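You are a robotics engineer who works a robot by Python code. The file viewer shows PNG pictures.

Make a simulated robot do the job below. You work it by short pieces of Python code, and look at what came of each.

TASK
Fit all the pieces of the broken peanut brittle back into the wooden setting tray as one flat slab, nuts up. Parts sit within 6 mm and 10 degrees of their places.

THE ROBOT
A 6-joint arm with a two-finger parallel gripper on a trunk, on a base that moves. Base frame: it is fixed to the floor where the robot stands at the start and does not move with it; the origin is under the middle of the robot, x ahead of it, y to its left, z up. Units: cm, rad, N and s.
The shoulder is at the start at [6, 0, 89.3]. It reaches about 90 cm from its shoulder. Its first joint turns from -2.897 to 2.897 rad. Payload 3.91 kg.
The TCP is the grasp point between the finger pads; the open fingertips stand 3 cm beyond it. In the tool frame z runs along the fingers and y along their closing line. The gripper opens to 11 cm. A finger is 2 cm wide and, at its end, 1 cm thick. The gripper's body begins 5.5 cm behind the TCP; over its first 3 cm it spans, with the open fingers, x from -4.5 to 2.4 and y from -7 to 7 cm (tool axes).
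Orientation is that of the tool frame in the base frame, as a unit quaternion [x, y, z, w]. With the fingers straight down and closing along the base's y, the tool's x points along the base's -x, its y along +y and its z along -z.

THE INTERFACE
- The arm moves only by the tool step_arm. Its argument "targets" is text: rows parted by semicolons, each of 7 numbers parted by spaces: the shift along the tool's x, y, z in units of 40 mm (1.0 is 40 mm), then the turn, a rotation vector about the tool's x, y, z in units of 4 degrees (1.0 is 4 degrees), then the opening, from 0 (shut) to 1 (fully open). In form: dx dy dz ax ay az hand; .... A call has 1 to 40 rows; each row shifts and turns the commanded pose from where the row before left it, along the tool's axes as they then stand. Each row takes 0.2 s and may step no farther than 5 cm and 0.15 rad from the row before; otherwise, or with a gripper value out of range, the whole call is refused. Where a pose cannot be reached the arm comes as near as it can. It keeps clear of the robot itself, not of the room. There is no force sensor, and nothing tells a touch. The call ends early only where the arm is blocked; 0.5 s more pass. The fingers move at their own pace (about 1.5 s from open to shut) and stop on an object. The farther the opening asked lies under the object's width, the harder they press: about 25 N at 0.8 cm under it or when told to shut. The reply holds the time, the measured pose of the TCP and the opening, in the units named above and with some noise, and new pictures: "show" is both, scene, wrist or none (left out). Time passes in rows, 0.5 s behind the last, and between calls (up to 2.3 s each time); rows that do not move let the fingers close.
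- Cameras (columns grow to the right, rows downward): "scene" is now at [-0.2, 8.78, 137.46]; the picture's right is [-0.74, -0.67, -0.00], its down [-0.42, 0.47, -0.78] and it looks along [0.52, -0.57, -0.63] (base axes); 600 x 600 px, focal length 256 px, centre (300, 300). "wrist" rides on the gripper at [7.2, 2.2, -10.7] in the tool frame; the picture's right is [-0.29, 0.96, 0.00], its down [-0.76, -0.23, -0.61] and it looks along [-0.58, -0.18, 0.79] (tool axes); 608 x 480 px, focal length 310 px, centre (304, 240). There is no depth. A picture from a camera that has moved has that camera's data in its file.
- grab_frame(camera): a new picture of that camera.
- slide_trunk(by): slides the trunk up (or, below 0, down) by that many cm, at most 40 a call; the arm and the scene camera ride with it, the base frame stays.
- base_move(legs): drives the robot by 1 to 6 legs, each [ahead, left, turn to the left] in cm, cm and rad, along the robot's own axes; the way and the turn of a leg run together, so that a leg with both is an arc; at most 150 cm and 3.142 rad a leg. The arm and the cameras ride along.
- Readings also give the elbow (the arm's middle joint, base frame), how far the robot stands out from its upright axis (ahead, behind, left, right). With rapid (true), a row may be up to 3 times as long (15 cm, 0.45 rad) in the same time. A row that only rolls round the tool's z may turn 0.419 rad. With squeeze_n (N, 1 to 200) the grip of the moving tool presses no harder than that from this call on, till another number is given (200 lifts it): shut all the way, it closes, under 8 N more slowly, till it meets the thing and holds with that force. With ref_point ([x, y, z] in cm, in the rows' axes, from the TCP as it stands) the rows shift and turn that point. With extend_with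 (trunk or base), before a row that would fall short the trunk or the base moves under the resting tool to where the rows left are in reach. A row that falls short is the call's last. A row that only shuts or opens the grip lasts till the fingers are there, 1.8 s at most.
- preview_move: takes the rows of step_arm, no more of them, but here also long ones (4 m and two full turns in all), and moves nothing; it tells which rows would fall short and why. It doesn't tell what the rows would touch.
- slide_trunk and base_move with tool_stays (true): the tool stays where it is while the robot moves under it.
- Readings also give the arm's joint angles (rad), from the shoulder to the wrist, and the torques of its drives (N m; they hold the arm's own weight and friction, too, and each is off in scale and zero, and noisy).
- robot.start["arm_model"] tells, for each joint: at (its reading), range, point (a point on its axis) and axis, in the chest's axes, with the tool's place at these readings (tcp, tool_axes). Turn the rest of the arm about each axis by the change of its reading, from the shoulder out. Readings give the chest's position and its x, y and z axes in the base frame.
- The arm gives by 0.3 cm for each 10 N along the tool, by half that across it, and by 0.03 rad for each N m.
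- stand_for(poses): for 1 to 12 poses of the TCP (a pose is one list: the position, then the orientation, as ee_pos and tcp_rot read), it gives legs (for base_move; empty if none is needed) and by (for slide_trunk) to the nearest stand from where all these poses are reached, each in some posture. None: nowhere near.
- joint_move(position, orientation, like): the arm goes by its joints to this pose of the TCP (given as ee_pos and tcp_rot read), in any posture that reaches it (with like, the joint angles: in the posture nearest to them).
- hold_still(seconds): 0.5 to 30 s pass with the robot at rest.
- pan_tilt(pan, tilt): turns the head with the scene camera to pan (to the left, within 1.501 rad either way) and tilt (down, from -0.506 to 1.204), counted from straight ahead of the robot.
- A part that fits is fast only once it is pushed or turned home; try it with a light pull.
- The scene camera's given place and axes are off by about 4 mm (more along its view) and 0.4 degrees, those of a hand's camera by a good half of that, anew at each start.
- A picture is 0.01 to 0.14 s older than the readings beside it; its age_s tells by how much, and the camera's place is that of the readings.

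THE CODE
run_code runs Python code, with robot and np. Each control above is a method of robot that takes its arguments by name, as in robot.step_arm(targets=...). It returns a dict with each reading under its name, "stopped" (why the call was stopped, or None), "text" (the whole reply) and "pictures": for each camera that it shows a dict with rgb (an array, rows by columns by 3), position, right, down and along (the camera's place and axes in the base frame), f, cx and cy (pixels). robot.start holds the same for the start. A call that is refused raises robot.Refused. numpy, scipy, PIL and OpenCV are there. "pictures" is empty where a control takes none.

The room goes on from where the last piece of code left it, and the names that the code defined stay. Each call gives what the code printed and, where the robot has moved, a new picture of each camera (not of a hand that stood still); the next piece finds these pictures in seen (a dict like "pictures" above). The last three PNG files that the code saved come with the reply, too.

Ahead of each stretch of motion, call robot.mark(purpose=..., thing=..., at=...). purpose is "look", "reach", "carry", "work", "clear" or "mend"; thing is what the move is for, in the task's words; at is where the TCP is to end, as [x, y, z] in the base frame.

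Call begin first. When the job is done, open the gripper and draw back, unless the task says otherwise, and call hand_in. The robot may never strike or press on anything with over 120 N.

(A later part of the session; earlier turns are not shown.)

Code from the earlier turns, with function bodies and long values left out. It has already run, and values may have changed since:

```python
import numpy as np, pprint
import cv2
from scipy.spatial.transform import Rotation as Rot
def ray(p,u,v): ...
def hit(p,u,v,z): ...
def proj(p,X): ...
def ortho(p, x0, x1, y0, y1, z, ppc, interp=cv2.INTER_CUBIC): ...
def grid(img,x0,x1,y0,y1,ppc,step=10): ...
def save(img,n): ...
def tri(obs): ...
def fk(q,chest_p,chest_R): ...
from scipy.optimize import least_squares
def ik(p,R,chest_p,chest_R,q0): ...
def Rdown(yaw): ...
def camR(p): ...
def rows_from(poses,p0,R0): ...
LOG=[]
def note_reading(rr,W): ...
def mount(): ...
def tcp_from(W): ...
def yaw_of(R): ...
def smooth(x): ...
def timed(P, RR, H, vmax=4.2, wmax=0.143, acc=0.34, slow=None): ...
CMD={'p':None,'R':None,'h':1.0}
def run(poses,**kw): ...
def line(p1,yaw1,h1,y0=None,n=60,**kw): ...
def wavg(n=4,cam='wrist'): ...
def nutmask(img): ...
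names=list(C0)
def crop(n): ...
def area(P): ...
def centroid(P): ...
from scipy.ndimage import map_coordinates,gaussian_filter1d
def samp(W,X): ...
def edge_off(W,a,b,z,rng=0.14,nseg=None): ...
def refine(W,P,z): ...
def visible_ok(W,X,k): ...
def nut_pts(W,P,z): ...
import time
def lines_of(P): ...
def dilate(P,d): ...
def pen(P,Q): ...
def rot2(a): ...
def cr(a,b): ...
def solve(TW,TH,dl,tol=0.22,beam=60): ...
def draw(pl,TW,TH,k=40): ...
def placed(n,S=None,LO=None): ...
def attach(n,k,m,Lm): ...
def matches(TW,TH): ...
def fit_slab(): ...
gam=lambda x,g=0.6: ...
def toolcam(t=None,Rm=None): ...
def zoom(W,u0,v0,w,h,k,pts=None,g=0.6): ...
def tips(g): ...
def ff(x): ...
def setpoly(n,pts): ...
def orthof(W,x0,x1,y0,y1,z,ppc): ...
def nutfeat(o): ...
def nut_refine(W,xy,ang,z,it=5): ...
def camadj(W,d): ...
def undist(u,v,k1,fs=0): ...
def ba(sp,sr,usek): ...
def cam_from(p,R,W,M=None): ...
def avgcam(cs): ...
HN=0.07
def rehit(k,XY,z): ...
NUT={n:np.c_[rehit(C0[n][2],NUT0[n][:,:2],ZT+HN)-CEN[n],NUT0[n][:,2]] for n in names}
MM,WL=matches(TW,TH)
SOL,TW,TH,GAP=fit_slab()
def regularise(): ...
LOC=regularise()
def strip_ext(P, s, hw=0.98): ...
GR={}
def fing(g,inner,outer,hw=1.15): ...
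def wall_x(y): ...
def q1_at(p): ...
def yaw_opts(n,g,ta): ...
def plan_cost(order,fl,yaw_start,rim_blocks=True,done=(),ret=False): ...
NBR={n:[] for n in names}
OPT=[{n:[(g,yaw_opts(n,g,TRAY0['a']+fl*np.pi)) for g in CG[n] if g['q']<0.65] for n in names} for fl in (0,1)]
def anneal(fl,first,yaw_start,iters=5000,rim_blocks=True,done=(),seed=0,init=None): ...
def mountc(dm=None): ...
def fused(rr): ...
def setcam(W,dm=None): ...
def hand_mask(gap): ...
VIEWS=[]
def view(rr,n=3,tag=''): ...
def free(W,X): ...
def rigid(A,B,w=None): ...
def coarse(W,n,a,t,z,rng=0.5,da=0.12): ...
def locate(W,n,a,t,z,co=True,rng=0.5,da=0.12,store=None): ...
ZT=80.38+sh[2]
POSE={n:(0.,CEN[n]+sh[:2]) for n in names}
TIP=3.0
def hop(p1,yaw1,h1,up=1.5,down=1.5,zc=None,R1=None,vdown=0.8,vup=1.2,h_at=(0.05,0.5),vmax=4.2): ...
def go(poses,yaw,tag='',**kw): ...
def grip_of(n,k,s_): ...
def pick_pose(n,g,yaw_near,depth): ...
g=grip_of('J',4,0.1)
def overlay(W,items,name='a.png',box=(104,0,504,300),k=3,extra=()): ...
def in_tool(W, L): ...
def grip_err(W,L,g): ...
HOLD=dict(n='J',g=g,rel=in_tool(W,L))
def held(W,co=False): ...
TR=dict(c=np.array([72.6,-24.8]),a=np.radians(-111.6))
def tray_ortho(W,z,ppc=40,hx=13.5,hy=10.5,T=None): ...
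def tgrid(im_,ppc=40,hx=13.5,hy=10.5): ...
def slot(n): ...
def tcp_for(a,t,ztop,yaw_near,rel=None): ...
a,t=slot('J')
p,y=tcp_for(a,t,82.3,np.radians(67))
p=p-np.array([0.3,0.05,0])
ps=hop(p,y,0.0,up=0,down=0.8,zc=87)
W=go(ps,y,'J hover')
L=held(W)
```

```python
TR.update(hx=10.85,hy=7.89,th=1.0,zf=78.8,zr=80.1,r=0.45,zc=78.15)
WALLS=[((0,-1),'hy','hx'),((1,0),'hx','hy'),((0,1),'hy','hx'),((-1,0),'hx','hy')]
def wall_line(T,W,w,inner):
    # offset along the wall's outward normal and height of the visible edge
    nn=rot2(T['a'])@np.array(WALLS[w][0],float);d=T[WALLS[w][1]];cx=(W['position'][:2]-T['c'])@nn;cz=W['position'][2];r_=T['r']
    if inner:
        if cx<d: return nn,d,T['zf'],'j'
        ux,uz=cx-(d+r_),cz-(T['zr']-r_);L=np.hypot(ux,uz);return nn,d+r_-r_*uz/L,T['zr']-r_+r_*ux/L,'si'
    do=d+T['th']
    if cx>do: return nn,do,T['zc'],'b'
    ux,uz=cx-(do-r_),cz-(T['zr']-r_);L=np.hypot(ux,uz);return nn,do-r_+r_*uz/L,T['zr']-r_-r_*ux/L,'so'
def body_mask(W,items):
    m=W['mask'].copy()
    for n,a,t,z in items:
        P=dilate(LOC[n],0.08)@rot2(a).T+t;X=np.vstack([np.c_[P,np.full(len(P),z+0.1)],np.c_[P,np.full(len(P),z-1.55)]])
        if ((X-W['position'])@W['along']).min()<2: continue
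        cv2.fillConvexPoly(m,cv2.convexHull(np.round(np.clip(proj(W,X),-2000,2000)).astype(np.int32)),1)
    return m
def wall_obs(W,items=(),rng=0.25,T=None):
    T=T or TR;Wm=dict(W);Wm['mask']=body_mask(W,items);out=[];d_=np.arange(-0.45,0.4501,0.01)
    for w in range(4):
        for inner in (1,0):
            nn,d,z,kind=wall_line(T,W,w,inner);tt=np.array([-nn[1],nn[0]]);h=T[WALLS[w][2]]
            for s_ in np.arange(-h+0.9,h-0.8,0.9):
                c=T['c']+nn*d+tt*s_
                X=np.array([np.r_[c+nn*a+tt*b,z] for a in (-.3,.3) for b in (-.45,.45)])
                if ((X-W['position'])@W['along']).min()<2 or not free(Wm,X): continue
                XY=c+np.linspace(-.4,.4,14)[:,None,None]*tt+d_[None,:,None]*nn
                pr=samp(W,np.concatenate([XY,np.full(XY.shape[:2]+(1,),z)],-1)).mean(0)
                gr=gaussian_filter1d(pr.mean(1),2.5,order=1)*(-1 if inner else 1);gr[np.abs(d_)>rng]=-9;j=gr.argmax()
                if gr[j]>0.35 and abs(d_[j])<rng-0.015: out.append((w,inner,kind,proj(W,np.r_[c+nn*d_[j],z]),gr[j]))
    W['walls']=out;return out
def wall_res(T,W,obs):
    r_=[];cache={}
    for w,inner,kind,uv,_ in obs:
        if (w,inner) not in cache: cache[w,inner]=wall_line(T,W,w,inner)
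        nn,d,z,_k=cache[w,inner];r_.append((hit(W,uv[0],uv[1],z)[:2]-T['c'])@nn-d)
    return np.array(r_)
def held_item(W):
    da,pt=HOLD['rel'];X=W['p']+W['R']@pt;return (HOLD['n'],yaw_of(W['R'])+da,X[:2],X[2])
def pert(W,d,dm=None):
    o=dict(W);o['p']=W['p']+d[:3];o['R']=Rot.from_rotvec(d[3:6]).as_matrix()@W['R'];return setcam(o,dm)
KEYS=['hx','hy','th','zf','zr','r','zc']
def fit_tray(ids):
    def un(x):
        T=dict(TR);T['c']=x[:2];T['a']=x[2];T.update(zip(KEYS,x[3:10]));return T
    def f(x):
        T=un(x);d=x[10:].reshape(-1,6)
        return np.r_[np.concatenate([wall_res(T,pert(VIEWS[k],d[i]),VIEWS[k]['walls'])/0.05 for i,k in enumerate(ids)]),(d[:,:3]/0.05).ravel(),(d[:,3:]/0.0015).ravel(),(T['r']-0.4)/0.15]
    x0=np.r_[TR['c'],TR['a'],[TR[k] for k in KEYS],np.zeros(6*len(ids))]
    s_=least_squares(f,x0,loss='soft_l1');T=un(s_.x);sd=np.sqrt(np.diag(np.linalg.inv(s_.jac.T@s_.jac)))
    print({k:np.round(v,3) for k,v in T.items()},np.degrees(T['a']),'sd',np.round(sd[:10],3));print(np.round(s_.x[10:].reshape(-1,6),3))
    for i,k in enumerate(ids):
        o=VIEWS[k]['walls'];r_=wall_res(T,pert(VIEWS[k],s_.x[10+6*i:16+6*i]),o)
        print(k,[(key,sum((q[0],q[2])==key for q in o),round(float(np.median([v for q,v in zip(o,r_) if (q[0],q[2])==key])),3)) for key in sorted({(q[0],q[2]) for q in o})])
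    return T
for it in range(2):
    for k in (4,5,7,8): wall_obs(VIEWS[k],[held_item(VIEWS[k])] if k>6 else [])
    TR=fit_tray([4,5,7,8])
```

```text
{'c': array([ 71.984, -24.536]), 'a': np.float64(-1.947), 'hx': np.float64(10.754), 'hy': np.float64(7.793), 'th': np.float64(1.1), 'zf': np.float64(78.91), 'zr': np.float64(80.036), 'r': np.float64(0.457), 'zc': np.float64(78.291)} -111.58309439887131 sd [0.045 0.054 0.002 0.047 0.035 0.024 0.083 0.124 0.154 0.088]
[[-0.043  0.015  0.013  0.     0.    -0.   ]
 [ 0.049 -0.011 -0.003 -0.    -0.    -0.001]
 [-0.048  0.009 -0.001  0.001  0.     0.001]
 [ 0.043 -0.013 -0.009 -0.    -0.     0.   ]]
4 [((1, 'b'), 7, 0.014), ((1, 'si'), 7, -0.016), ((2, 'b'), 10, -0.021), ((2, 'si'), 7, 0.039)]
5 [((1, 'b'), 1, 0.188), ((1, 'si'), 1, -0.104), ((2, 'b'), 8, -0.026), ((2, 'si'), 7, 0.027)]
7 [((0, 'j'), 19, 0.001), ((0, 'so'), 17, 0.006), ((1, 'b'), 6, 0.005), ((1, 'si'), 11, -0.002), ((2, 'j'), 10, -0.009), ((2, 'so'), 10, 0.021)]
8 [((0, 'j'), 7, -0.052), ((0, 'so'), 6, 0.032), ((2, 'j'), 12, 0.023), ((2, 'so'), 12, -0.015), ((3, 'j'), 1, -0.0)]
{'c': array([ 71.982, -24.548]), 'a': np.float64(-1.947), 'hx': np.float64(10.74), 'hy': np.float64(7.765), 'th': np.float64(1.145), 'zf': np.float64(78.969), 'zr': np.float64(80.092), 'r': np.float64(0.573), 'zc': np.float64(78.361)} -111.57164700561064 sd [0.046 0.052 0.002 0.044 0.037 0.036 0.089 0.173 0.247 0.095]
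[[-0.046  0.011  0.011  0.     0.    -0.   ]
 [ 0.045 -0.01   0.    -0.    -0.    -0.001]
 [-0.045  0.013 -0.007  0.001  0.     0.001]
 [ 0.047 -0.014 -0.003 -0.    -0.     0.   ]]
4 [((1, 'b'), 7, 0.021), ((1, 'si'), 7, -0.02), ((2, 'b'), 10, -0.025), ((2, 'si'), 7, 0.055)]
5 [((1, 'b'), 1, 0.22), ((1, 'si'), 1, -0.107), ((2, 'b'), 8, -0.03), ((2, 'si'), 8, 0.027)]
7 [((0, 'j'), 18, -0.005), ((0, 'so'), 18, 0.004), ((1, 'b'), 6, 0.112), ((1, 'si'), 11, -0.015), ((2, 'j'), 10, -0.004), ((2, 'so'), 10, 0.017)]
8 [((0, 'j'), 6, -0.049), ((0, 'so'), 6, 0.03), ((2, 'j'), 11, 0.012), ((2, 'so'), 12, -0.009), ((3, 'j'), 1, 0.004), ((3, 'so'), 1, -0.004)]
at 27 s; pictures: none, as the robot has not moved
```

```python
W=VIEWS[8]
a=zoom(W,395,110,100,90,8,g=0.7);b=zoom(W,130,170,100,90,8,g=0.7);c=zoom(VIEWS[7],175,40,100,90,8,g=0.7);d=zoom(VIEWS[7],430,60,100,90,8,g=0.7)
save(np.vstack([np.hstack([a,b]),np.hstack([c,d])]),'a.png')
for k in (7,8):
    o=VIEWS[k]['walls'];r_=wall_res(TR,VIEWS[k],o)
    print(k,[(q[0],q[2],round(v,2),round(q[4],1)) for q,v in zip(o,r_) if q[1]==1])
```

```text
7 [(0, 'j', np.float64(-0.1), np.float64(5.4)), (0, 'j', np.float64(-0.09), np.float64(5.4)), (0, 'j', np.float64(-0.09), np.float64(4.5)), (0, 'j', np.float64(-0.09), np.float64(3.6)), (0, 'j', np.float64(-0.13), np.float64(3.7)), (0, 'j', np.float64(-0.12), np.float64(4.1)), (0, 'j', np.float64(-0.11), np.float64(4.4)), (0, 'j', np.float64(-0.09), np.float64(4.8)), (0, 'j', np.float64(-0.07), np.float64(4.4)), (0, 'j', np.float64(-0.03), np.float64(3.8)), (0, 'j', np.float64(-0.02), np.float64(3.6)), (0, 'j', np.float64(-0.03), np.float64(3.7)), (0, 'j', np.float64(-0.05), np.float64(4.5)), (0, 'j', np.float64(-0.03), np.float64(5.1)), (0, 'j', np.float64(-0.02), np.float64(5.0)), (0, 'j',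 np.float64(-0.03), np.float64(4.8)), (0, 'j', np.float64(-0.04), np.float64(5.4)), (0, 'j', np.float64(-0.04), np.float64(5.8)), (1, 'si', np.float64(0.01), np.float64(6.9)), (1, 'si', np.float64(0.01), np.float64(7.1)), (1, 'si', np.float64(-0.0), np.float64(7.6)), (1, 'si', np.float64(-0.0), np.float64(7.4)), (1, 'si', np.float64(-0.0), np.float64(7.0)), (1, 'si', np.float64(-0.01), np.float64(7.1)), (1, 'si', np.float64(-0.01), np.float64(7.2)), (1, 'si', np.float64(-0.02), np.float64(6.1)), (1, 'si', np.float64(-0.02), np.float64(6.2)), (1, 'si', np.float64(-0.02), np.float64(7.2)), (1, 'si', np.float64(-0.03), np.float64(7.3)), (2, 'j', np.float64(0.04), np.float64(5.2)), (2, 'j', np.float64(0.04), np.float64(4.9)), (2, 'j', np.float64(0.04), np.float64(4.6)), (2, 'j', np.float64(0.05), np.float64(4.5)), (2, 'j', np.float64(0.05), np.float64(4.7)), (2, 'j', np.float64(0.06), np.float64(4.4)), (2, 'j', np.float64(0.06), np.float64(4.3)), (2, 'j', np.float64(0.07), np.float64(2.5)), (2, 'j', np.float64(0.08), np.float64(2.5)), (2, 'j', np.float64(0.08), np.float64(2.3))]
8 [(0, 'j', np.float64(-0.0), np.float64(5.8)), (0, 'j', np.float64(-0.0), np.float64(5.0)), (0, 'j', np.float64(-0.0), np.float64(4.9)), (0, 'j', np.float64(0.01), np.float64(4.6)), (0, 'j', np.float64(0.07), np.float64(5.0)), (0, 'j', np.float64(0.08), np.float64(5.5)), (2, 'j', np.float64(-0.07), np.float64(7.0)), (2, 'j', np.float64(-0.06), np.float64(7.1)), (2, 'j', np.float64(-0.06), np.float64(6.6)), (2, 'j', np.float64(-0.05), np.float64(6.1)), (2, 'j', np.float64(-0.04), np.float64(5.4)), (2, 'j', np.float64(-0.04), np.float64(4.9)), (2, 'j', np.float64(-0.03), np.float64(4.7)), (2, 'j', np.float64(-0.03), np.float64(4.4)), (2, 'j', np.float64(-0.02), np.float64(4.1)), (2, 'j', np.float64(-0.02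), np.float64(4.0)), (2, 'j', np.float64(-0.01), np.float64(4.1)), (3, 'j', np.float64(0.01), np.float64(5.9))]
at 27 s; pictures: a.png
```

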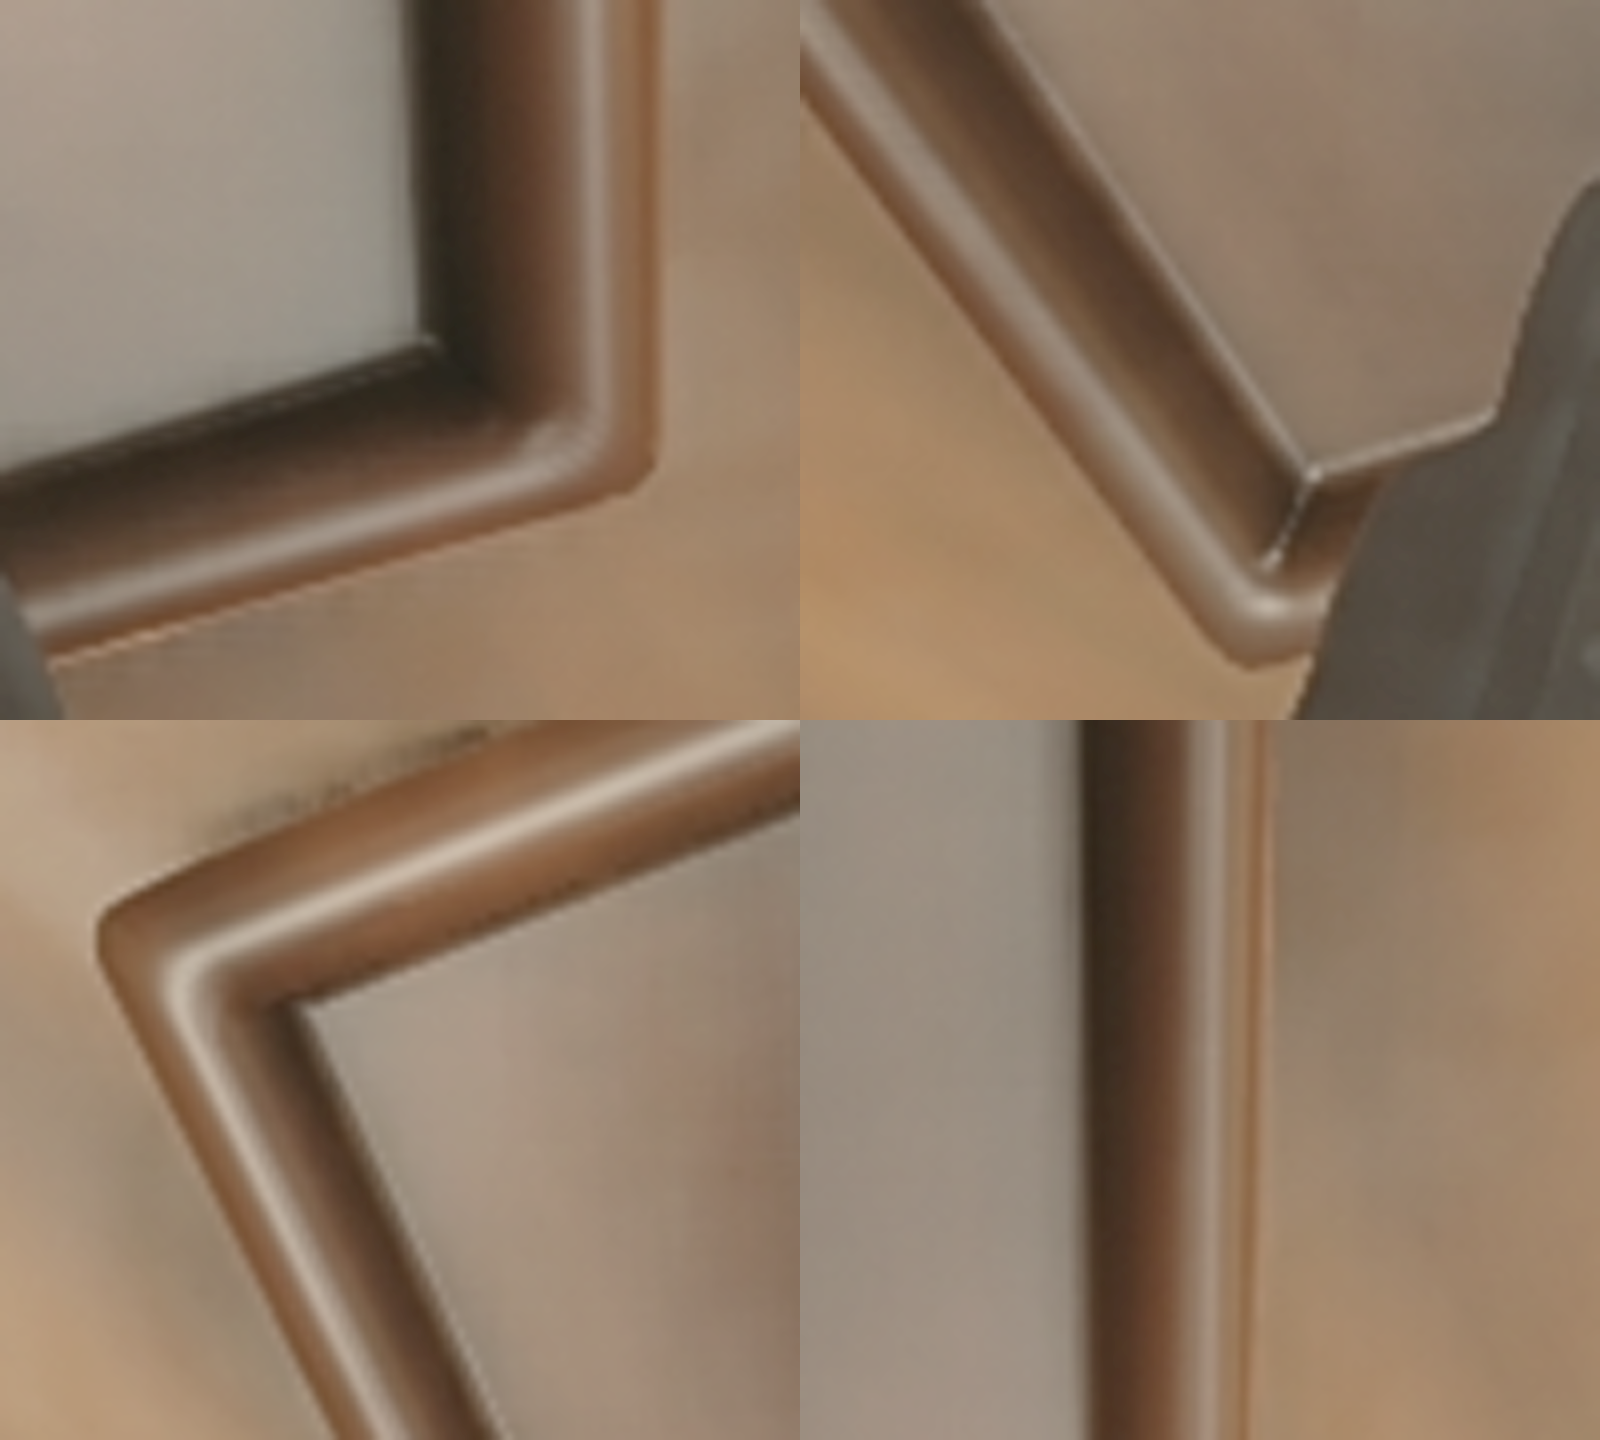

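```python
W=VIEWS[8];L=held(W)
def totray(a,t): return (a-TR['a']+np.pi)%(2*np.pi)-np.pi,(t-TR['c'])@rot2(TR['a'])
Wc=pert(W,np.array([0.047,-0.014,0,0,0,0]));Lc=held(Wc)
a,t=slot('J');t=t+rot2(TR['a'])@np.array([0.06,0])
da=(a-Lc['a']+np.pi)%(2*np.pi)-np.pi;dt=t-Lc['t'];print(da,dt,dt@rot2(TR['a']))
def descend(dxy,dyaw,dz,h=0.0,first=0.25,step=0.7):
    p0=CMD['p'];y=CMD['yaw']+dyaw;p1=p0+np.r_[dxy,dz*first*0.5];p2=p0+np.r_[dxy,dz]
    n=int(np.ceil(abs(p2[2]-p1[2])/step))
    return [(p1,Rdown(y),h)]+[(p1+(p2-p1)*(i+1)/n,Rdown(y),h) for i in range(n)],y
ps,y=descend(dt,da,80.33-Lc['z'])
robot.mark(purpose="carry", thing="brittle piece", at=list(map(float,ps[-1][0])))
W=go(ps,y,'J down')
L=held(W);print({k:v for k,v in L.items() if k!='uv'},in_tool(W,L))
def anchor(W,items,T=None):
    T=T or TR;o=wall_obs(W,items,T=T)
    f=lambda d:np.r_[wall_res(T,pert(W,d),o)/0.05,d[:3]/0.05,d[3:]/0.0015]
    s_=least_squares(f,np.zeros(6),loss='soft_l1');return pert(W,s_.x),s_.x
Wc,d=anchor(W,[held_item(W)]);Lc=held(Wc);print(np.round(d,3),'J err',Lc['a']-slot('J')[0],(Lc['t']-slot('J')[1])@rot2(TR['a']))
save(tgrid(gam(tray_ortho(Wc,80.33),0.8)),'a.png');print(LOG[-2]['joint torques'],LOG[-1]['joint torques'])
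```

```text
-0.00736817209529006 [-0.09146021 -0.17190784] [ 0.19349383 -0.02184982]
rows 4 t 28.4 stopped None gap 4.96 tcp [ 75.27 -16.36  82.78] read [75.15, -16.23, 82.89] err [ 0.32 -0.04  0.02] roterr [-0.0008  0.001   0.0004]
{'n': 'J', 'a': np.float64(-1.429655157078674), 't': array([ 75.09205353, -16.12919547]), 'k': 7, 'rms': 0.019880356487168675, 'sc': np.float64(1.0098640012968338), 'z': np.float64(80.56584199126321), 'zs': np.float64(80.69090732389438), 'J': [0, 2, 3, 4, 5, 6, 7]} (np.float64(-2.5834245770727735), array([-0.10242921,  0.17264183,  2.26878508]))
[ 0.067  0.003 -0.054  0.    -0.     0.   ] J err -0.0013169235589001183 [0.10866122 0.06589219]
[-0.46, -20.94, 2.05, -7.79, -0.01, 0.21, 0.05] [-1.26, -19.34, 2.37, -6.83, 0.08, 0.07, 0.04]
at 28 s; pictures: scene, wrist, a.png
```

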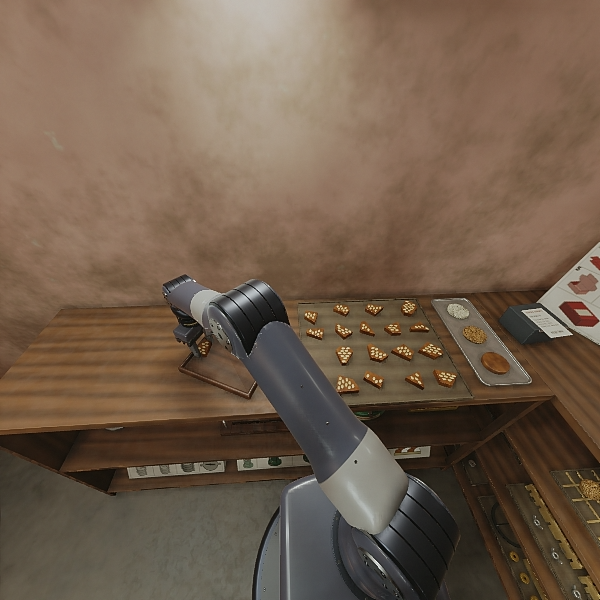

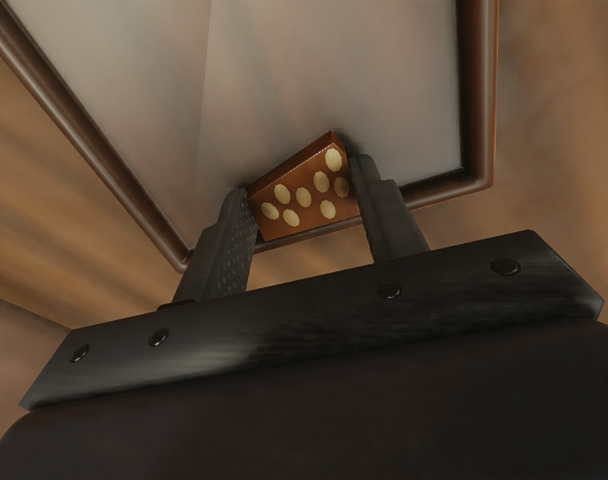

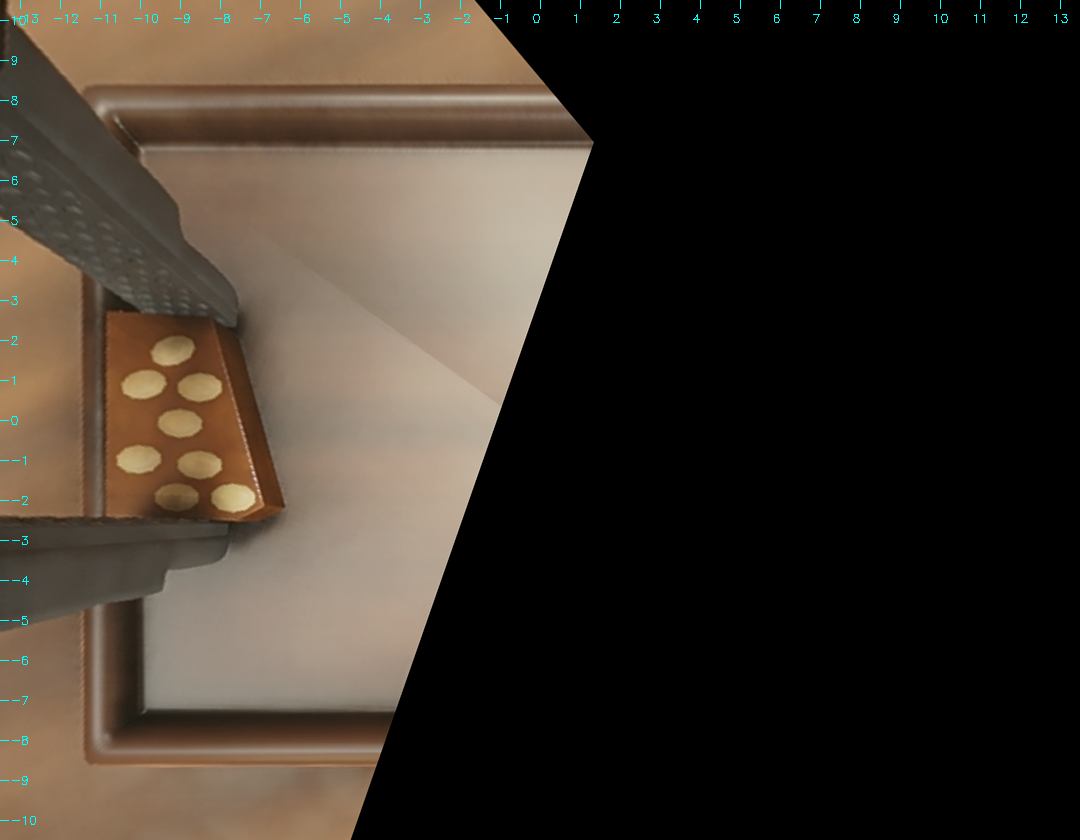

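```python
robot.mark(purpose="clear", thing="brittle piece", at=list(map(float,CMD['p'])))
L0=L
W=go([(CMD['p'],CMD['R'],(4.96+0.7)/11.02)],CMD['yaw'],'J open')
L=held(W);print({k:v for k,v in L.items() if k!='uv'},in_tool(W,L))
common=[j for j in L['J'] if j in L0['J']]
print(np.round([L['uv'][L['J'].index(j)]-L0['uv'][L0['J'].index(j)] for j in common],2))
o0=VIEWS[-2]['walls'];o1=wall_obs(W,[held_item(W)]);print(LOG[-1]['joint torques'])
Wc,d=anchor(W,[held_item(W)]);Lc=held(Wc);print(np.round(d,3),'J err',Lc['a']-slot('J')[0],(Lc['t']-slot('J')[1])@rot2(TR['a']),Lc['z'],Lc['zs'])
overlay(W,[('J',L['a'],L['t'],L['z'])],box=(200,100,420,270),k=5)
```

```text
rows 1 t 29.2 stopped None gap 5.65 tcp [ 75.24 -16.41  82.61] read [75.19, -16.26, 82.6] err [ 0.29 -0.09 -0.15] roterr [-0.0019  0.0009 -0.0001]
{'n': 'J', 'a': np.float64(-1.4333833568050212), 't': array([ 75.10289735, -16.0856213 ]), 'k': 8, 'rms': 0.034765414222833954, 'sc': np.float64(1.0198362120346613), 'z': np.float64(80.33663701373577), 'zs': np.float64(80.58577495993976), 'J': [0, 1, 2, 3, 4, 5, 6, 7]} (np.float64(-2.5868742786505954), array([-0.18509948,  0.20390582,  2.2687075 ]))
[[1.52 0.99]
 [1.46 1.11]
 [1.37 1.37]
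 [1.15 1.28]
 [0.92 1.22]
 [0.91 1.41]
 [0.72 1.3 ]]
[-0.59, -20.57, 3.15, -7.76, 0.0, 0.1, 0.13]
[ 0.083  0.024  0.027  0.    -0.    -0.   ] J err -0.005186171286547525 [0.03873394 0.06666979] 80.36398675350554 80.61380316545915
at 29 s; pictures: scene, wrist, a.png
```

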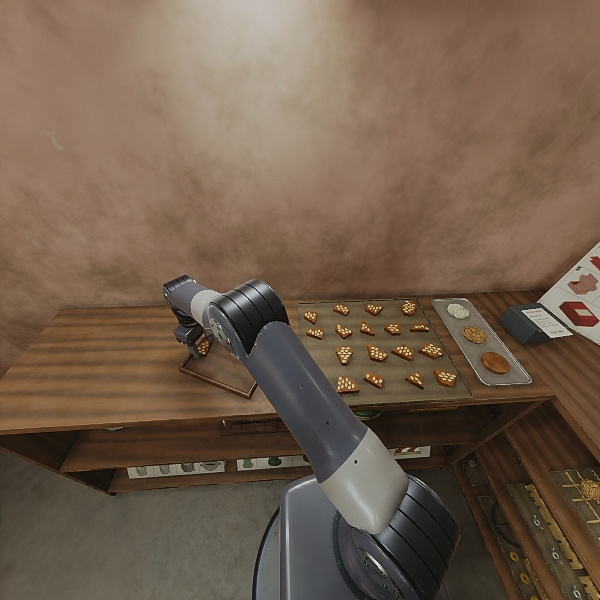

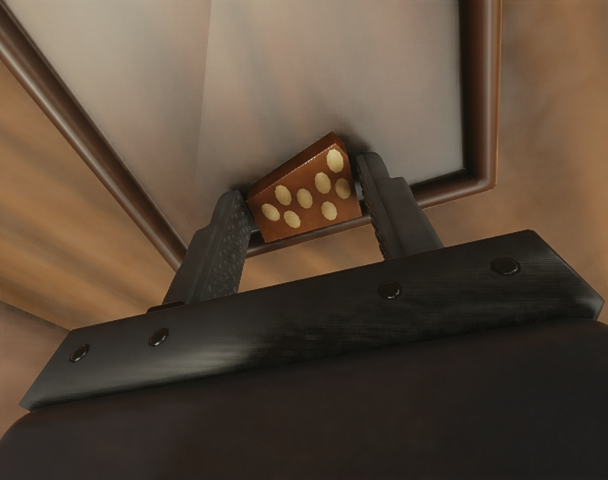

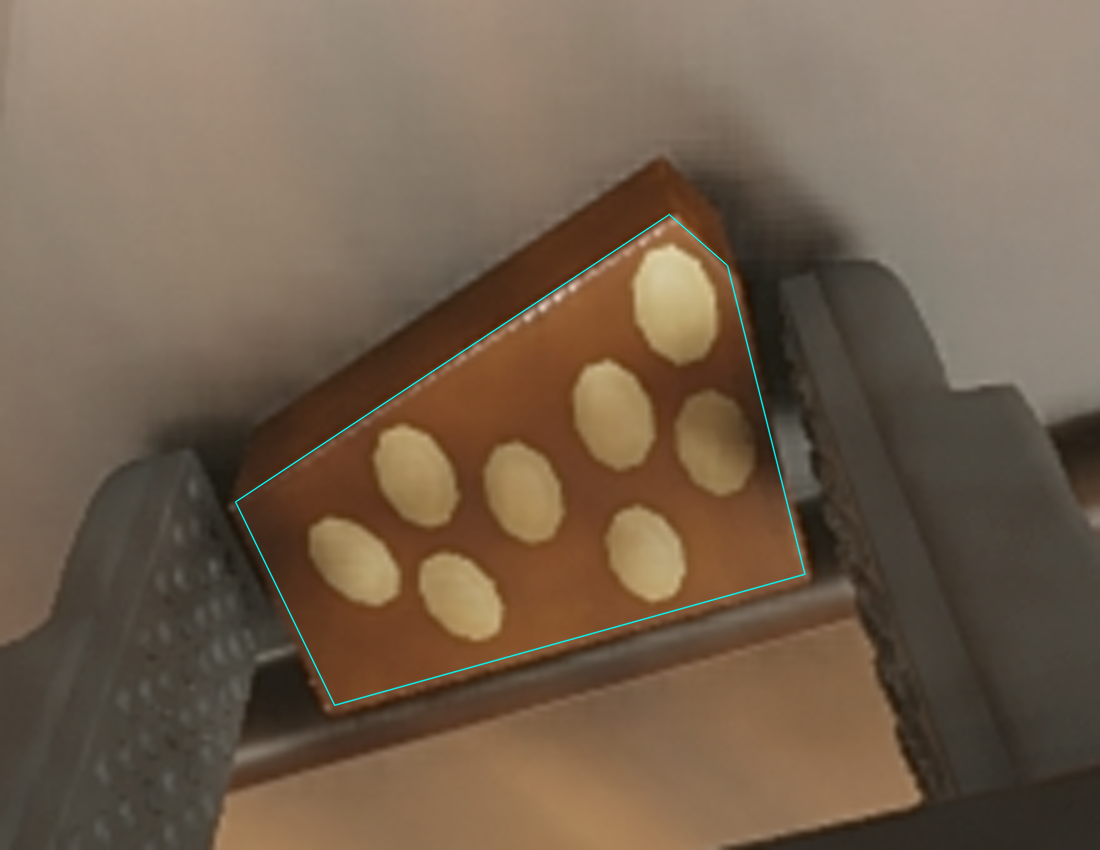

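```python
ZS=80.53
Lc=locate(Wc,'J',Lc['a'],Lc['t'],ZS,co=False);locate(W,'J',Lc['a'],Lc['t'],ZS,co=False,store='tray')
INT={'J':(Lc['a'],Lc['t'])};print(Lc['a']-slot('J')[0],(Lc['t']-slot('J')[1])@rot2(TR['a']))
del POSE['J']
TRAY0=dict(c=TR['c'],a=TR['a'])
def build_opts(qmax=0.62):
    global OPT
    CG={}
    for n in names:
        d={}
        for g in GR[n]:
            if g['q']>qmax: continue
            key=(frozenset(g['blk']),frozenset(g['pblk']),g['k'])
            if key not in d or d[key]['q']>g['q']: d[key]=g
        CG[n]=sorted(d.values(),key=lambda g:g['q'])
    OPT=[{n:[(g,o) for g,o in [(g,yaw_opts(n,g,TRAY0['a'])) for g in CG[n]] if o] for n in names}]
build_opts()
def plan_cost(order,fl,yaw_start,rim_blocks=True,done=(),ret=False):
    states=[(0,yaw_start,[])];pl=set(done);rest=set(order)
    for n in order:
        rest.discard(n);nx=[]
        for g,opts in OPT[fl][n]:
            if g['pblk']&rest: continue
            drop=2 if g['blk']&pl else (1 if '#' in g['blk'] else 0)
            base=g['q']+(0,0.15,0.55)[drop]
            for yp,yl,clr in opts:
                c,h=min(((s_[0]+0.2*max(0,abs(yp-s_[1])-1.2)+0.04*abs(yp-s_[1]),s_[2]) for s_ in states),key=lambda x:x[0])
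                nx.append((c+base+0.2*max(0,abs(yl-yp)-1.5)+0.04*abs(yl-yp)+0.4*max(0,2.2-clr),yl,h+[(n,g,yp,yl,drop,clr)] if ret else h))
        states=sorted(nx,key=lambda x:x[0])[:6]
        nb=NBR[n];fr=sum(L for m,L in nb if m=='#' or m in pl)/sum(L for m,L in nb)
        e=0.35*max(0,fr-0.55)**2/0.2
        states=[(a+e,b,c) for a,b,c in states];pl.add(n)
    return states[0] if ret else states[0][0]
t0=time.time();res=[anneal(0,[],CMD['yaw'],9000,done=('J',),seed=i) for i in range(5)]
for c,o in res: print(round(c,2),''.join(o))
c,ORDER=min(res);PLAN=plan_cost(ORDER,0,CMD['yaw'],done=('J',),ret=True)[2]
for n,g,yp,yl,drop,clr in PLAN: print('  ',n,g['k'],g['kind'],'s',round(g['s'],1),'w',round(g['w'],1),'mar',round(g['mar'],2),round(np.degrees(yp)),round(np.degrees(yl)),drop,round(clr,1),''.join(sorted(g['blk'])))
print(time.time()-t0)
```

```text
-0.005106673624488467 [0.12866011 0.03891406]
11.46 APIKHFRBLMQOGNDEC
11.6 PKIARFMHQBLONGDEC
11.35 IAFKPRMHBQLOGNDEC
11.35 IAKPFMHRQBLOGNDEC
11.35 IAKPRFMHQBLOGNDEC
   I 2 tip s -0.5 w 5.3 mar 0.91 30 51 0 12.5 FGNO
   A 0 tip s -0.8 w 4.4 mar 0.91 50 -48 1 4.4 #L
   F 1 tip s -0.2 w 6.1 mar 0.91 -55 -40 1 10.4 #DM
   K 1 flat s -0.2 w 5.9 mar 0.54 -94 -117 0 20.7 CENR
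   P 2 wedge s 0.0 w 2.9 mar 1.45 -117 -22 1 27.5 #E
   R 1 tip s -0.3 w 5.6 mar 0.91 -38 -46 1 29.8 #BD
   M 3 tip s -0.3 w 5.2 mar 0.9 -62 40 1 20.9 #Q
   H 3 tip s 0.0 w 5.0 mar 0.95 -4 -22 1 13.0 #GL
   B 4 flat s -0.8 w 5.1 mar 0.94 -33 -112 2 2.4 #J
   Q 0 tip s 0.0 w 4.2 mar 0.85 -126 -83 2 27.0 FHIM
   L 3 tip s -0.1 w 4.3 mar 0.88 -134 -4 2 17.9 AHO
   O 4 tip s -0.3 w 6.3 mar 0.9 -14 68 1 32.7 #GN
   G 3 tip s 0.0 w 3.4 mar 0.89 21 109 2 12.2 HILQ
   N 4 wedge s -0.1 w 4.5 mar 0.81 55 51 0 20.5 CD
   D 0 tip s -0.7 w 5.7 mar 0.72 7 184 2 4.4 #FIKR
   E 2 tip s 0.4 w 5.4 mar 0.9 166 68 2 9.4 #JK
   C 2 tip s 0.7 w 4.4 mar 0.86 74 174 2 1.9 ENO
36.85235238075256
at 29 s; pictures: none, as the robot has not moved
```

```python
DEPTH={0:0.8,1:0.52,2:0.48}
EPAN=np.array([0.12,0.1,0.0]);ETRAY=np.array([0.3,-0.03,-0.1])
wrap=lambda a:(a+np.pi)%(2*np.pi)-np.pi
STEP={p[0]:p for p in PLAN}
def fmt(L): return '%s k%d rms%.3f dz%.2f'%(L['n'],L['k'],L['rms'],L.get('zs',L['z'])-L['z'])
def reach(n,up=1.5):
    global CUR
    _,g,yp,yl,drop,clr=STEP[n];pp,y=pick_pose(n,g,yp,DEPTH[drop]);CUR=dict(n=n,g=g,yl=yl,drop=drop,depth=DEPTH[drop])
    ps=hop(pp-EPAN,y,(g['w']+1.3)/11.02,up=up,down=1.4+DEPTH[drop],zc=88,h_at=(0.05,0.6))
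    pv=robot.preview_move(targets=rows_from(ps,CMD['p'],CMD['R']))['text'];assert pv.startswith('every'),pv
    robot.mark(purpose="reach", thing="brittle piece", at=list(map(float,pp)))
    W=go(ps,y,'at '+n);L=locate(W,n,*POSE[n],ZT,store='pan');CUR['L']=L
    oth=[]
    for m in POSE:
        if m!=n and np.linalg.norm(POSE[m][1]-pp[:2])<15:
            L2=locate(W,m,*POSE[m],ZT,rng=0.3,da=0.02,store='pan')
            if L2['k']>=4: oth.append(L2)
    print(fmt(L),'off',np.round(L['t']-POSE[n][1],2),round(L['a']-POSE[n][0],3),'|',[(fmt(q),np.round(q['t']-POSE[q['n']][1],2)) for q in oth])
    d,da=grip_err(W,L,g);print('grip err',np.round(d,2),round(da,3),'depth',round(ZT-W['p'][2]+TIP,2))
    return W,L
def shut(force=12):
    global HOLD
    W=VIEWS[-1];L=CUR['L'];g=CUR['g'];n=CUR['n'];assert L['k']>=3 and L['rms']<0.07
    d,da=grip_err(W,L,g);dz=(ZT+0.5*(L['zs']-ZT)*(L['k']>=6)-CUR['depth']+TIP)-W['p'][2];assert np.linalg.norm(d)<0.7 and abs(da)<0.06 and abs(dz)<0.4
    y=CMD['yaw']+da;p2=CMD['p']+np.r_[d,dz]
    W=go([(p2,Rdown(y),(g['w']+0.6)/11.02),(p2,Rdown(y),0.0)],y,n+' shut',squeeze_n=force)
    L=locate(W,n,L['a'],L['t'],ZT,rng=0.3,da=0.1);d,da=grip_err(W,L,g)
    HOLD=dict(n=n,g=g,rel=in_tool(W,L));print(fmt(L),'gap-w %.2f'%(W['gap']-g['w']),'grip err',np.round(d,2),round(da,3),'depth',round(TIP-HOLD['rel'][1][2],2))
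    return W,L
W,L=reach('I',up=1.7)
overlay(W,[('I',L['a'],L['t'],ZT)],box=(154,60,474,290),k=3)
```

```text
rows 25 t 35.1 stopped None gap 6.57 tcp [ 84.15 -85.46  82.58] read [84.37, -85.5, 82.59] err [-0.11 -0.06  0.07] roterr [0.0025 0.0043 0.0003]
I k4 rms0.007 dz0.05 off [-0.02 -0.07] -0.007 | []
grip err [0.11 0.12] -0.007 depth 0.73
at 35 s; pictures: scene, wrist, a.png
```

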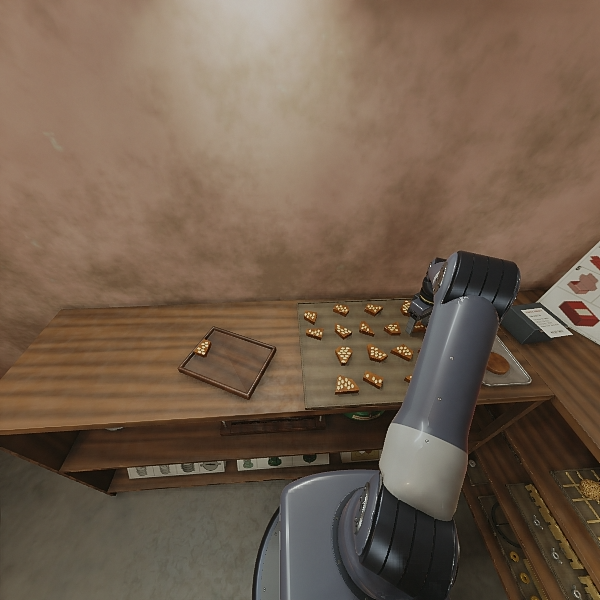

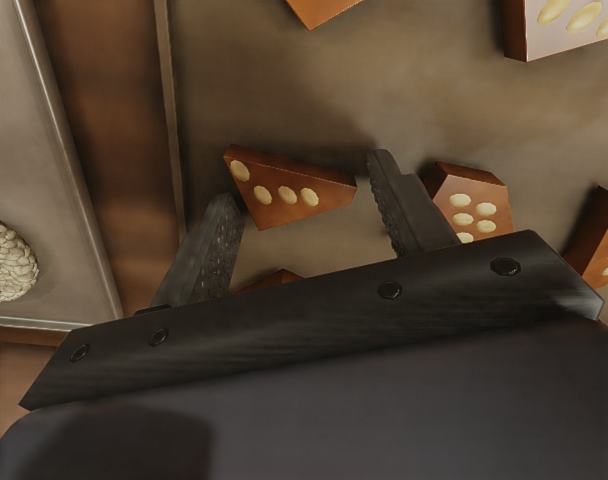

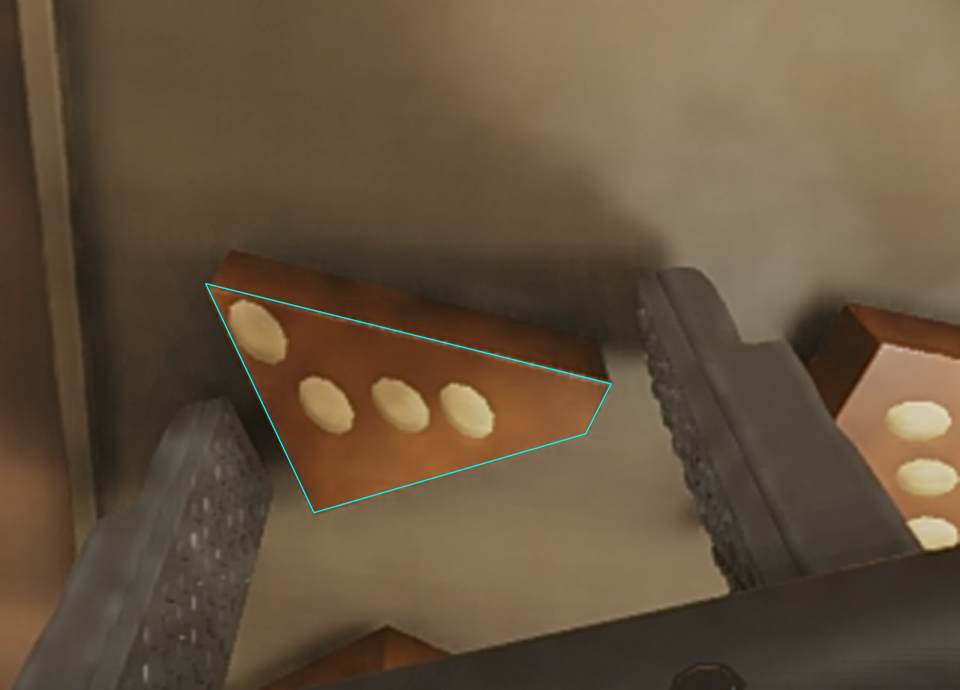

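```python
TR['zf']=79.0
def survey(W,heldit=None,update=True,skip=(),verbose=True):
    # anchor this view on the walls and the laid pieces, then refresh those pieces' poses
    items=[(m,*INT[m],ZS) for m in INT]+([heldit] if heldit else [])
    Wm=W
    if heldit:
        W['mask0']=W.get('mask0',W['mask']);W['mask']=body_mask(dict(W,mask=W['mask0']),[heldit])
    o=wall_obs(W,items);Ls={}
    for m in INT:
        X=np.c_[NUT[m][:,:2]@rot2(INT[m][0]).T+INT[m][1],np.full(len(NUT[m]),ZS)]
        if ((X-W['position'])@W['along']).min()<2 or sum(free(W,x[None]) for x in X)<2: continue
        L=locate(W,m,*INT[m],ZS,rng=0.25,da=0.04,store='tray%d'%GEN.get(m,0))
        if L['k']>=2 and L['rms']<0.08: Ls[m]=L
    if heldit: W['mask']=W['mask0']
    def f(d):
        Wp=pert(W,d);r_=[wall_res(TR,Wp,o)/0.07 if o else np.zeros(0)]
        for m,L in Ls.items():
            if m in skip: continue
            B=np.array([hit(Wp,u,v,ZS+HN)[:2] for u,v in L['uv']]);r_.append((B-(NUT[m][L['J'],:2]@rot2(INT[m][0]).T+INT[m][1])).ravel()/0.06)
        return np.r_[np.concatenate(r_),d[:3]/0.06,d[3:]/0.0015]
    d=least_squares(f,np.zeros(6),loss='soft_l1').x;Wc=pert(W,d);txt=[]
    for m,L in Ls.items():
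        B=np.array([hit(Wc,u,v,ZS+HN)[:2] for u,v in L['uv']]);A=NUT[m][L['J'],:2]
        a,t=rigid(A,B);a=INT[m][0]+wrap(a-INT[m][0]);sp=np.sqrt(((A-A.mean(0))**2).sum())
        w=1.0 if m in skip else sp**2/(sp**2+2.0)
        a=INT[m][0]+w*(a-INT[m][0]);t=B.mean(0)-rot2(a)@A.mean(0);mv=np.linalg.norm(t-INT[m][1])
        txt.append('%s k%d mv%.2f dz%.2f'%(m,L['k'],mv,L['zs']-ZS+d[2]))
        if update:
            w=1.0 if (m in skip or mv>0.1) else 0.6
            INT[m]=(INT[m][0]+w*(a-INT[m][0]),INT[m][1]+w*(t-INT[m][1]))
    if verbose: print('anchor',np.round(d[:3],2),len(o),'|','; '.join(txt))
    return Wc
GEN={}
def gaps(n,a,t):
    P=LOC[n]@rot2(a).T+t;out={}
    for m in INT:
        if m!=n and np.linalg.norm(INT[m][1]-t)<9:
            g_=-pen(P,LOC[m]@rot2(INT[m][0]).T+INT[m][1])
            if g_<0.45: out[m]=round(float(g_),2)
    Q=(P-TR['c'])@rot2(TR['a'])
    for w,g_ in (('#x',TW/2-np.abs(Q[:,0]).max()),('#y',TH/2-np.abs(Q[:,1]).max())):
        if g_<0.45: out[w]=round(float(g_),2)
    return out
def best_slot(n):
    a0,t0=slot(n)
    def f(x):
        P=LOC[n]@rot2(a0+x[0]).T+t0+x[1:];r_=[]
        for A_,k,B_,j in MM:
            if B_==n: A_,k,B_,j=B_,j,A_,k
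            elif A_!=n: continue
            am,tm=INT[B_] if B_ in INT else slot(B_);Q=LOC[B_]@rot2(am).T+tm;N,c,T,L=lines_of(Q);w=(1 if B_ in INT else 0.6)*min(1,L[j]/2)
            r_+=[w*(P[k]@N[j]-c[j]-GAP),w*(P[(k+1)%len(P)]@N[j]-c[j]-GAP)]
        Q=(P-TR['c'])@rot2(TR['a'])
        for A_,k,w in WL:
            if A_==n:
                nn=np.array(WALLS[w][0]);h=TH/2 if w%2==0 else TW/2
                r_+=[1.2*(h-Q[k]@nn-0.10),1.2*(h-Q[(k+1)%len(P)]@nn-0.10)]
        return np.array(r_)
    x=least_squares(f,np.zeros(3)).x;return a0+x[0],t0+x[1:]
def held_fit(W):
    L=held(W)
    if L['k']<3 or L['rms']>0.05: L=held(W,co=True)
    return L
def carry():
    n=CUR['n'];a,t=best_slot(n);p,y=tcp_for(a,t,ZS+1.5+0.5,CUR['yl'])
    ps=hop(p-ETRAY,y,0.0,up=2.0,down=0.9,zc=89)
    pv=robot.preview_move(targets=rows_from(ps,CMD['p'],CMD['R']))['text'];assert pv.startswith('every'),pv
    robot.mark(purpose="carry", thing="brittle piece", at=[float(p[0]),float(p[1]),float(p[2]-1.7)])
    W=go(ps,y,n+' hover');return look()
def look():
    W=VIEWS[-1];n=CUR['n'];L=held_fit(W);rel=in_tool(W,L)
    print(fmt(L),'slip',round(wrap(rel[0]-HOLD['rel'][0]),3),np.round(rel[1]-HOLD['rel'][1],2),'gap',W['gap'])
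    if L['k']>=3: HOLD['rel']=rel
    Wc=survey(W,held_item(W));_,a,t,z=held_item(Wc);ab,tb=best_slot(n)
    CUR.update(Wc=Wc,dt=tb-t,da=wrap(ab-a),z=z)
    print('need',np.round(tb-t,2),round(wrap(ab-a),3),'top z %.2f'%z,'gaps now',gaps(n,a,t),'at best',gaps(n,ab,tb))
    return Wc
def show(Wc,name='a.png',box=(124,20,504,290),k=3,heldp=True):
    ex=[np.c_[np.array([(-1,-1),(1,-1),(1,1),(-1,1),(-1,-1)])[i]+np.linspace(0,1,30)[:,None]*np.diff(np.array([(-1,-1),(1,-1),(1,1),(-1,1),(-1,-1)]),axis=0)[i],np.zeros(30)] for i in range(4)]
    ex=[np.c_[(e[:,:2]*[TW/2,TH/2])@rot2(TR['a']).T+TR['c'],np.full(30,TR['zf'])] for e in ex];ex=[e[(e-Wc['position'])@Wc['along']>3] for e in ex]
    overlay(Wc,[(m,*INT[m],ZS) for m in INT]+([held_item(Wc)+((255,0,255),)] if heldp else []),name,box,k,[e for e in ex if len(e)>1])
W,L=shut()
Wc=carry();show(Wc)
```

```text
rows 2 t 36.5 stopped None gap 5.2 tcp [ 84.4  -85.34  82.57] read [84.25, -85.4, 82.64] err [ 0.03 -0.06  0.13] roterr [0.0009 0.0033 0.0006]
I k4 rms0.005 dz0.03 gap-w -0.07 grip err [-0.03 -0.  ] -0.007 depth 0.71
rows 21 t 41.6 stopped None gap 5.2 tcp [ 73.26 -27.53  84.76] read [73.21, -27.51, 84.89] err [ 0.12  0.03 -0.17] roterr [ 0.0038  0.0033 -0.0019]
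I k4 rms0.026 dz0.19 slip -0.006 [ 0.   -0.02 -0.  ] gap 5.2
anchor [-0.03 -0.01 -0.02] 51 | 
need [ 0.24 -0.06] 0.007 top z 82.51 gaps now {} at best {}
at 42 s; pictures: scene, wrist, a.png
```

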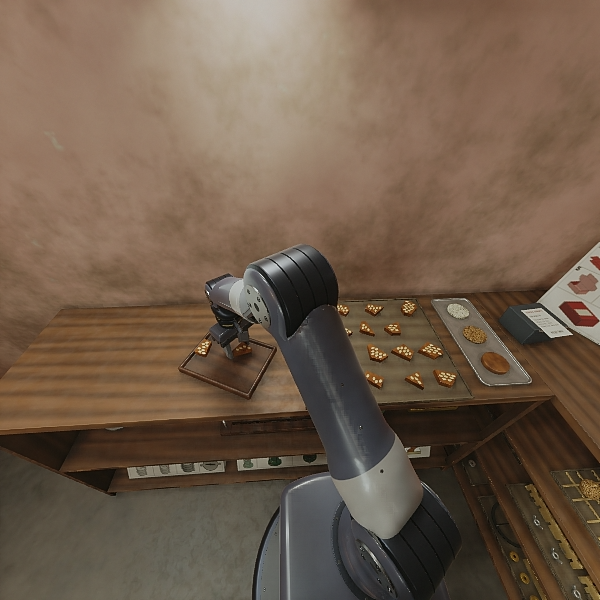

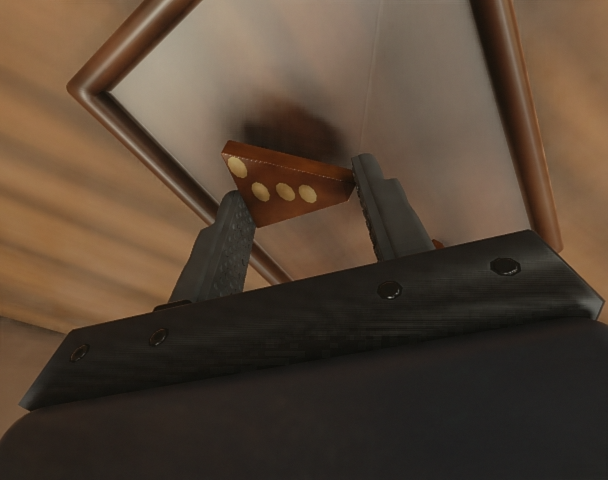

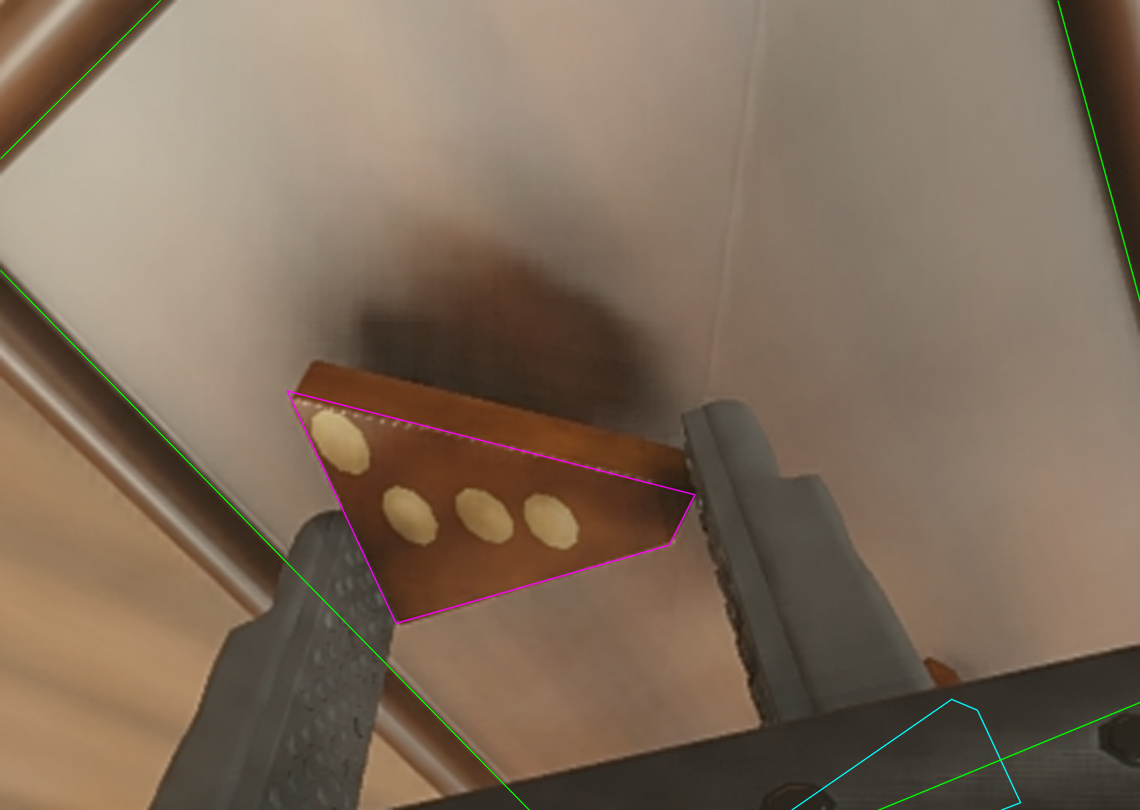

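```python
ZRIM=80.15
def insert(extra=0.0):
    n=CUR['n'];dep=TIP-HOLD['rel'][1][2]
    zt=[ZS+0.0,max(ZS,ZRIM+0.08+dep),ZS+0.15+dep][CUR['drop']]+extra
    # the turn is about the TCP: allow for the piece's offset from it
    off=(CUR['Wc']['R']@HOLD['rel'][1])[:2];dxy=CUR['dt']-(rot2(CUR['da'])@off-off)
    ps,y=descend(dxy,CUR['da'],zt-CUR['z'],first=0.15,step=0.6)
    robot.mark(purpose="carry", thing="brittle piece", at=list(map(float,ps[-1][0]+ETRAY)))
    W=go(ps,y,n+' down');print('aim top %.2f'%zt,'torques',LOG[-2]['joint torques'][1:4:2],LOG[-1]['joint torques'][1:4:2]);return look()
def release(op=0.7):
    n=CUR['n'];robot.mark(purpose="clear", thing="brittle piece", at=list(map(float,CMD['p']+ETRAY)))
    _,a,t,z=held_item(CUR['Wc'])
    W=go([(CMD['p'],CMD['R'],(VIEWS[-1]['gap']+op)/11.02)],CMD['yaw'],n+' open')
    INT[n]=(a,t);POSE.pop(n,None);Wc=survey(W,skip=(n,));L=locate(Wc,n,*INT[n],ZS,co=False)
    a0,t0=slot(n);print(fmt(L),'off slot',np.round((INT[n][1]-t0)@rot2(TR['a']),2),'deg %.1f'%np.degrees(wrap(INT[n][0]-a0)),'gaps',gaps(n,*INT[n]))
    return Wc
Wc=insert()
assert np.linalg.norm(CUR['dt'])<0.15
Wc=release();show(Wc,heldp=False)
```

```text
rows 5 t 42.9 stopped None gap 5.2 tcp [ 73.61 -27.66  82.83] read [73.66, -27.61, 82.85] err [ 0.24 -0.05 -0.11] roterr [ 0.0016  0.003  -0.0009]
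aim top 80.53 torques [-16.8, -6.63] [-16.37, -5.41]
I k4 rms0.020 dz0.12 slip -0.002 [-0.  0.  0.] gap 5.2
anchor [-0.04  0.03  0.08] 43 | 
need [-0.16  0.03] 0.002 top z 80.62 gaps now {} at best {}
Traceback (most recent call last):
  File "code45", line 19, in <module>
    assert np.linalg.norm(CUR['dt'])<0.15
           ^^^^^^^^^^^^^^^^^^^^^^^^^^^^^^
AssertionError
at 43 s; pictures: scene, wrist
```

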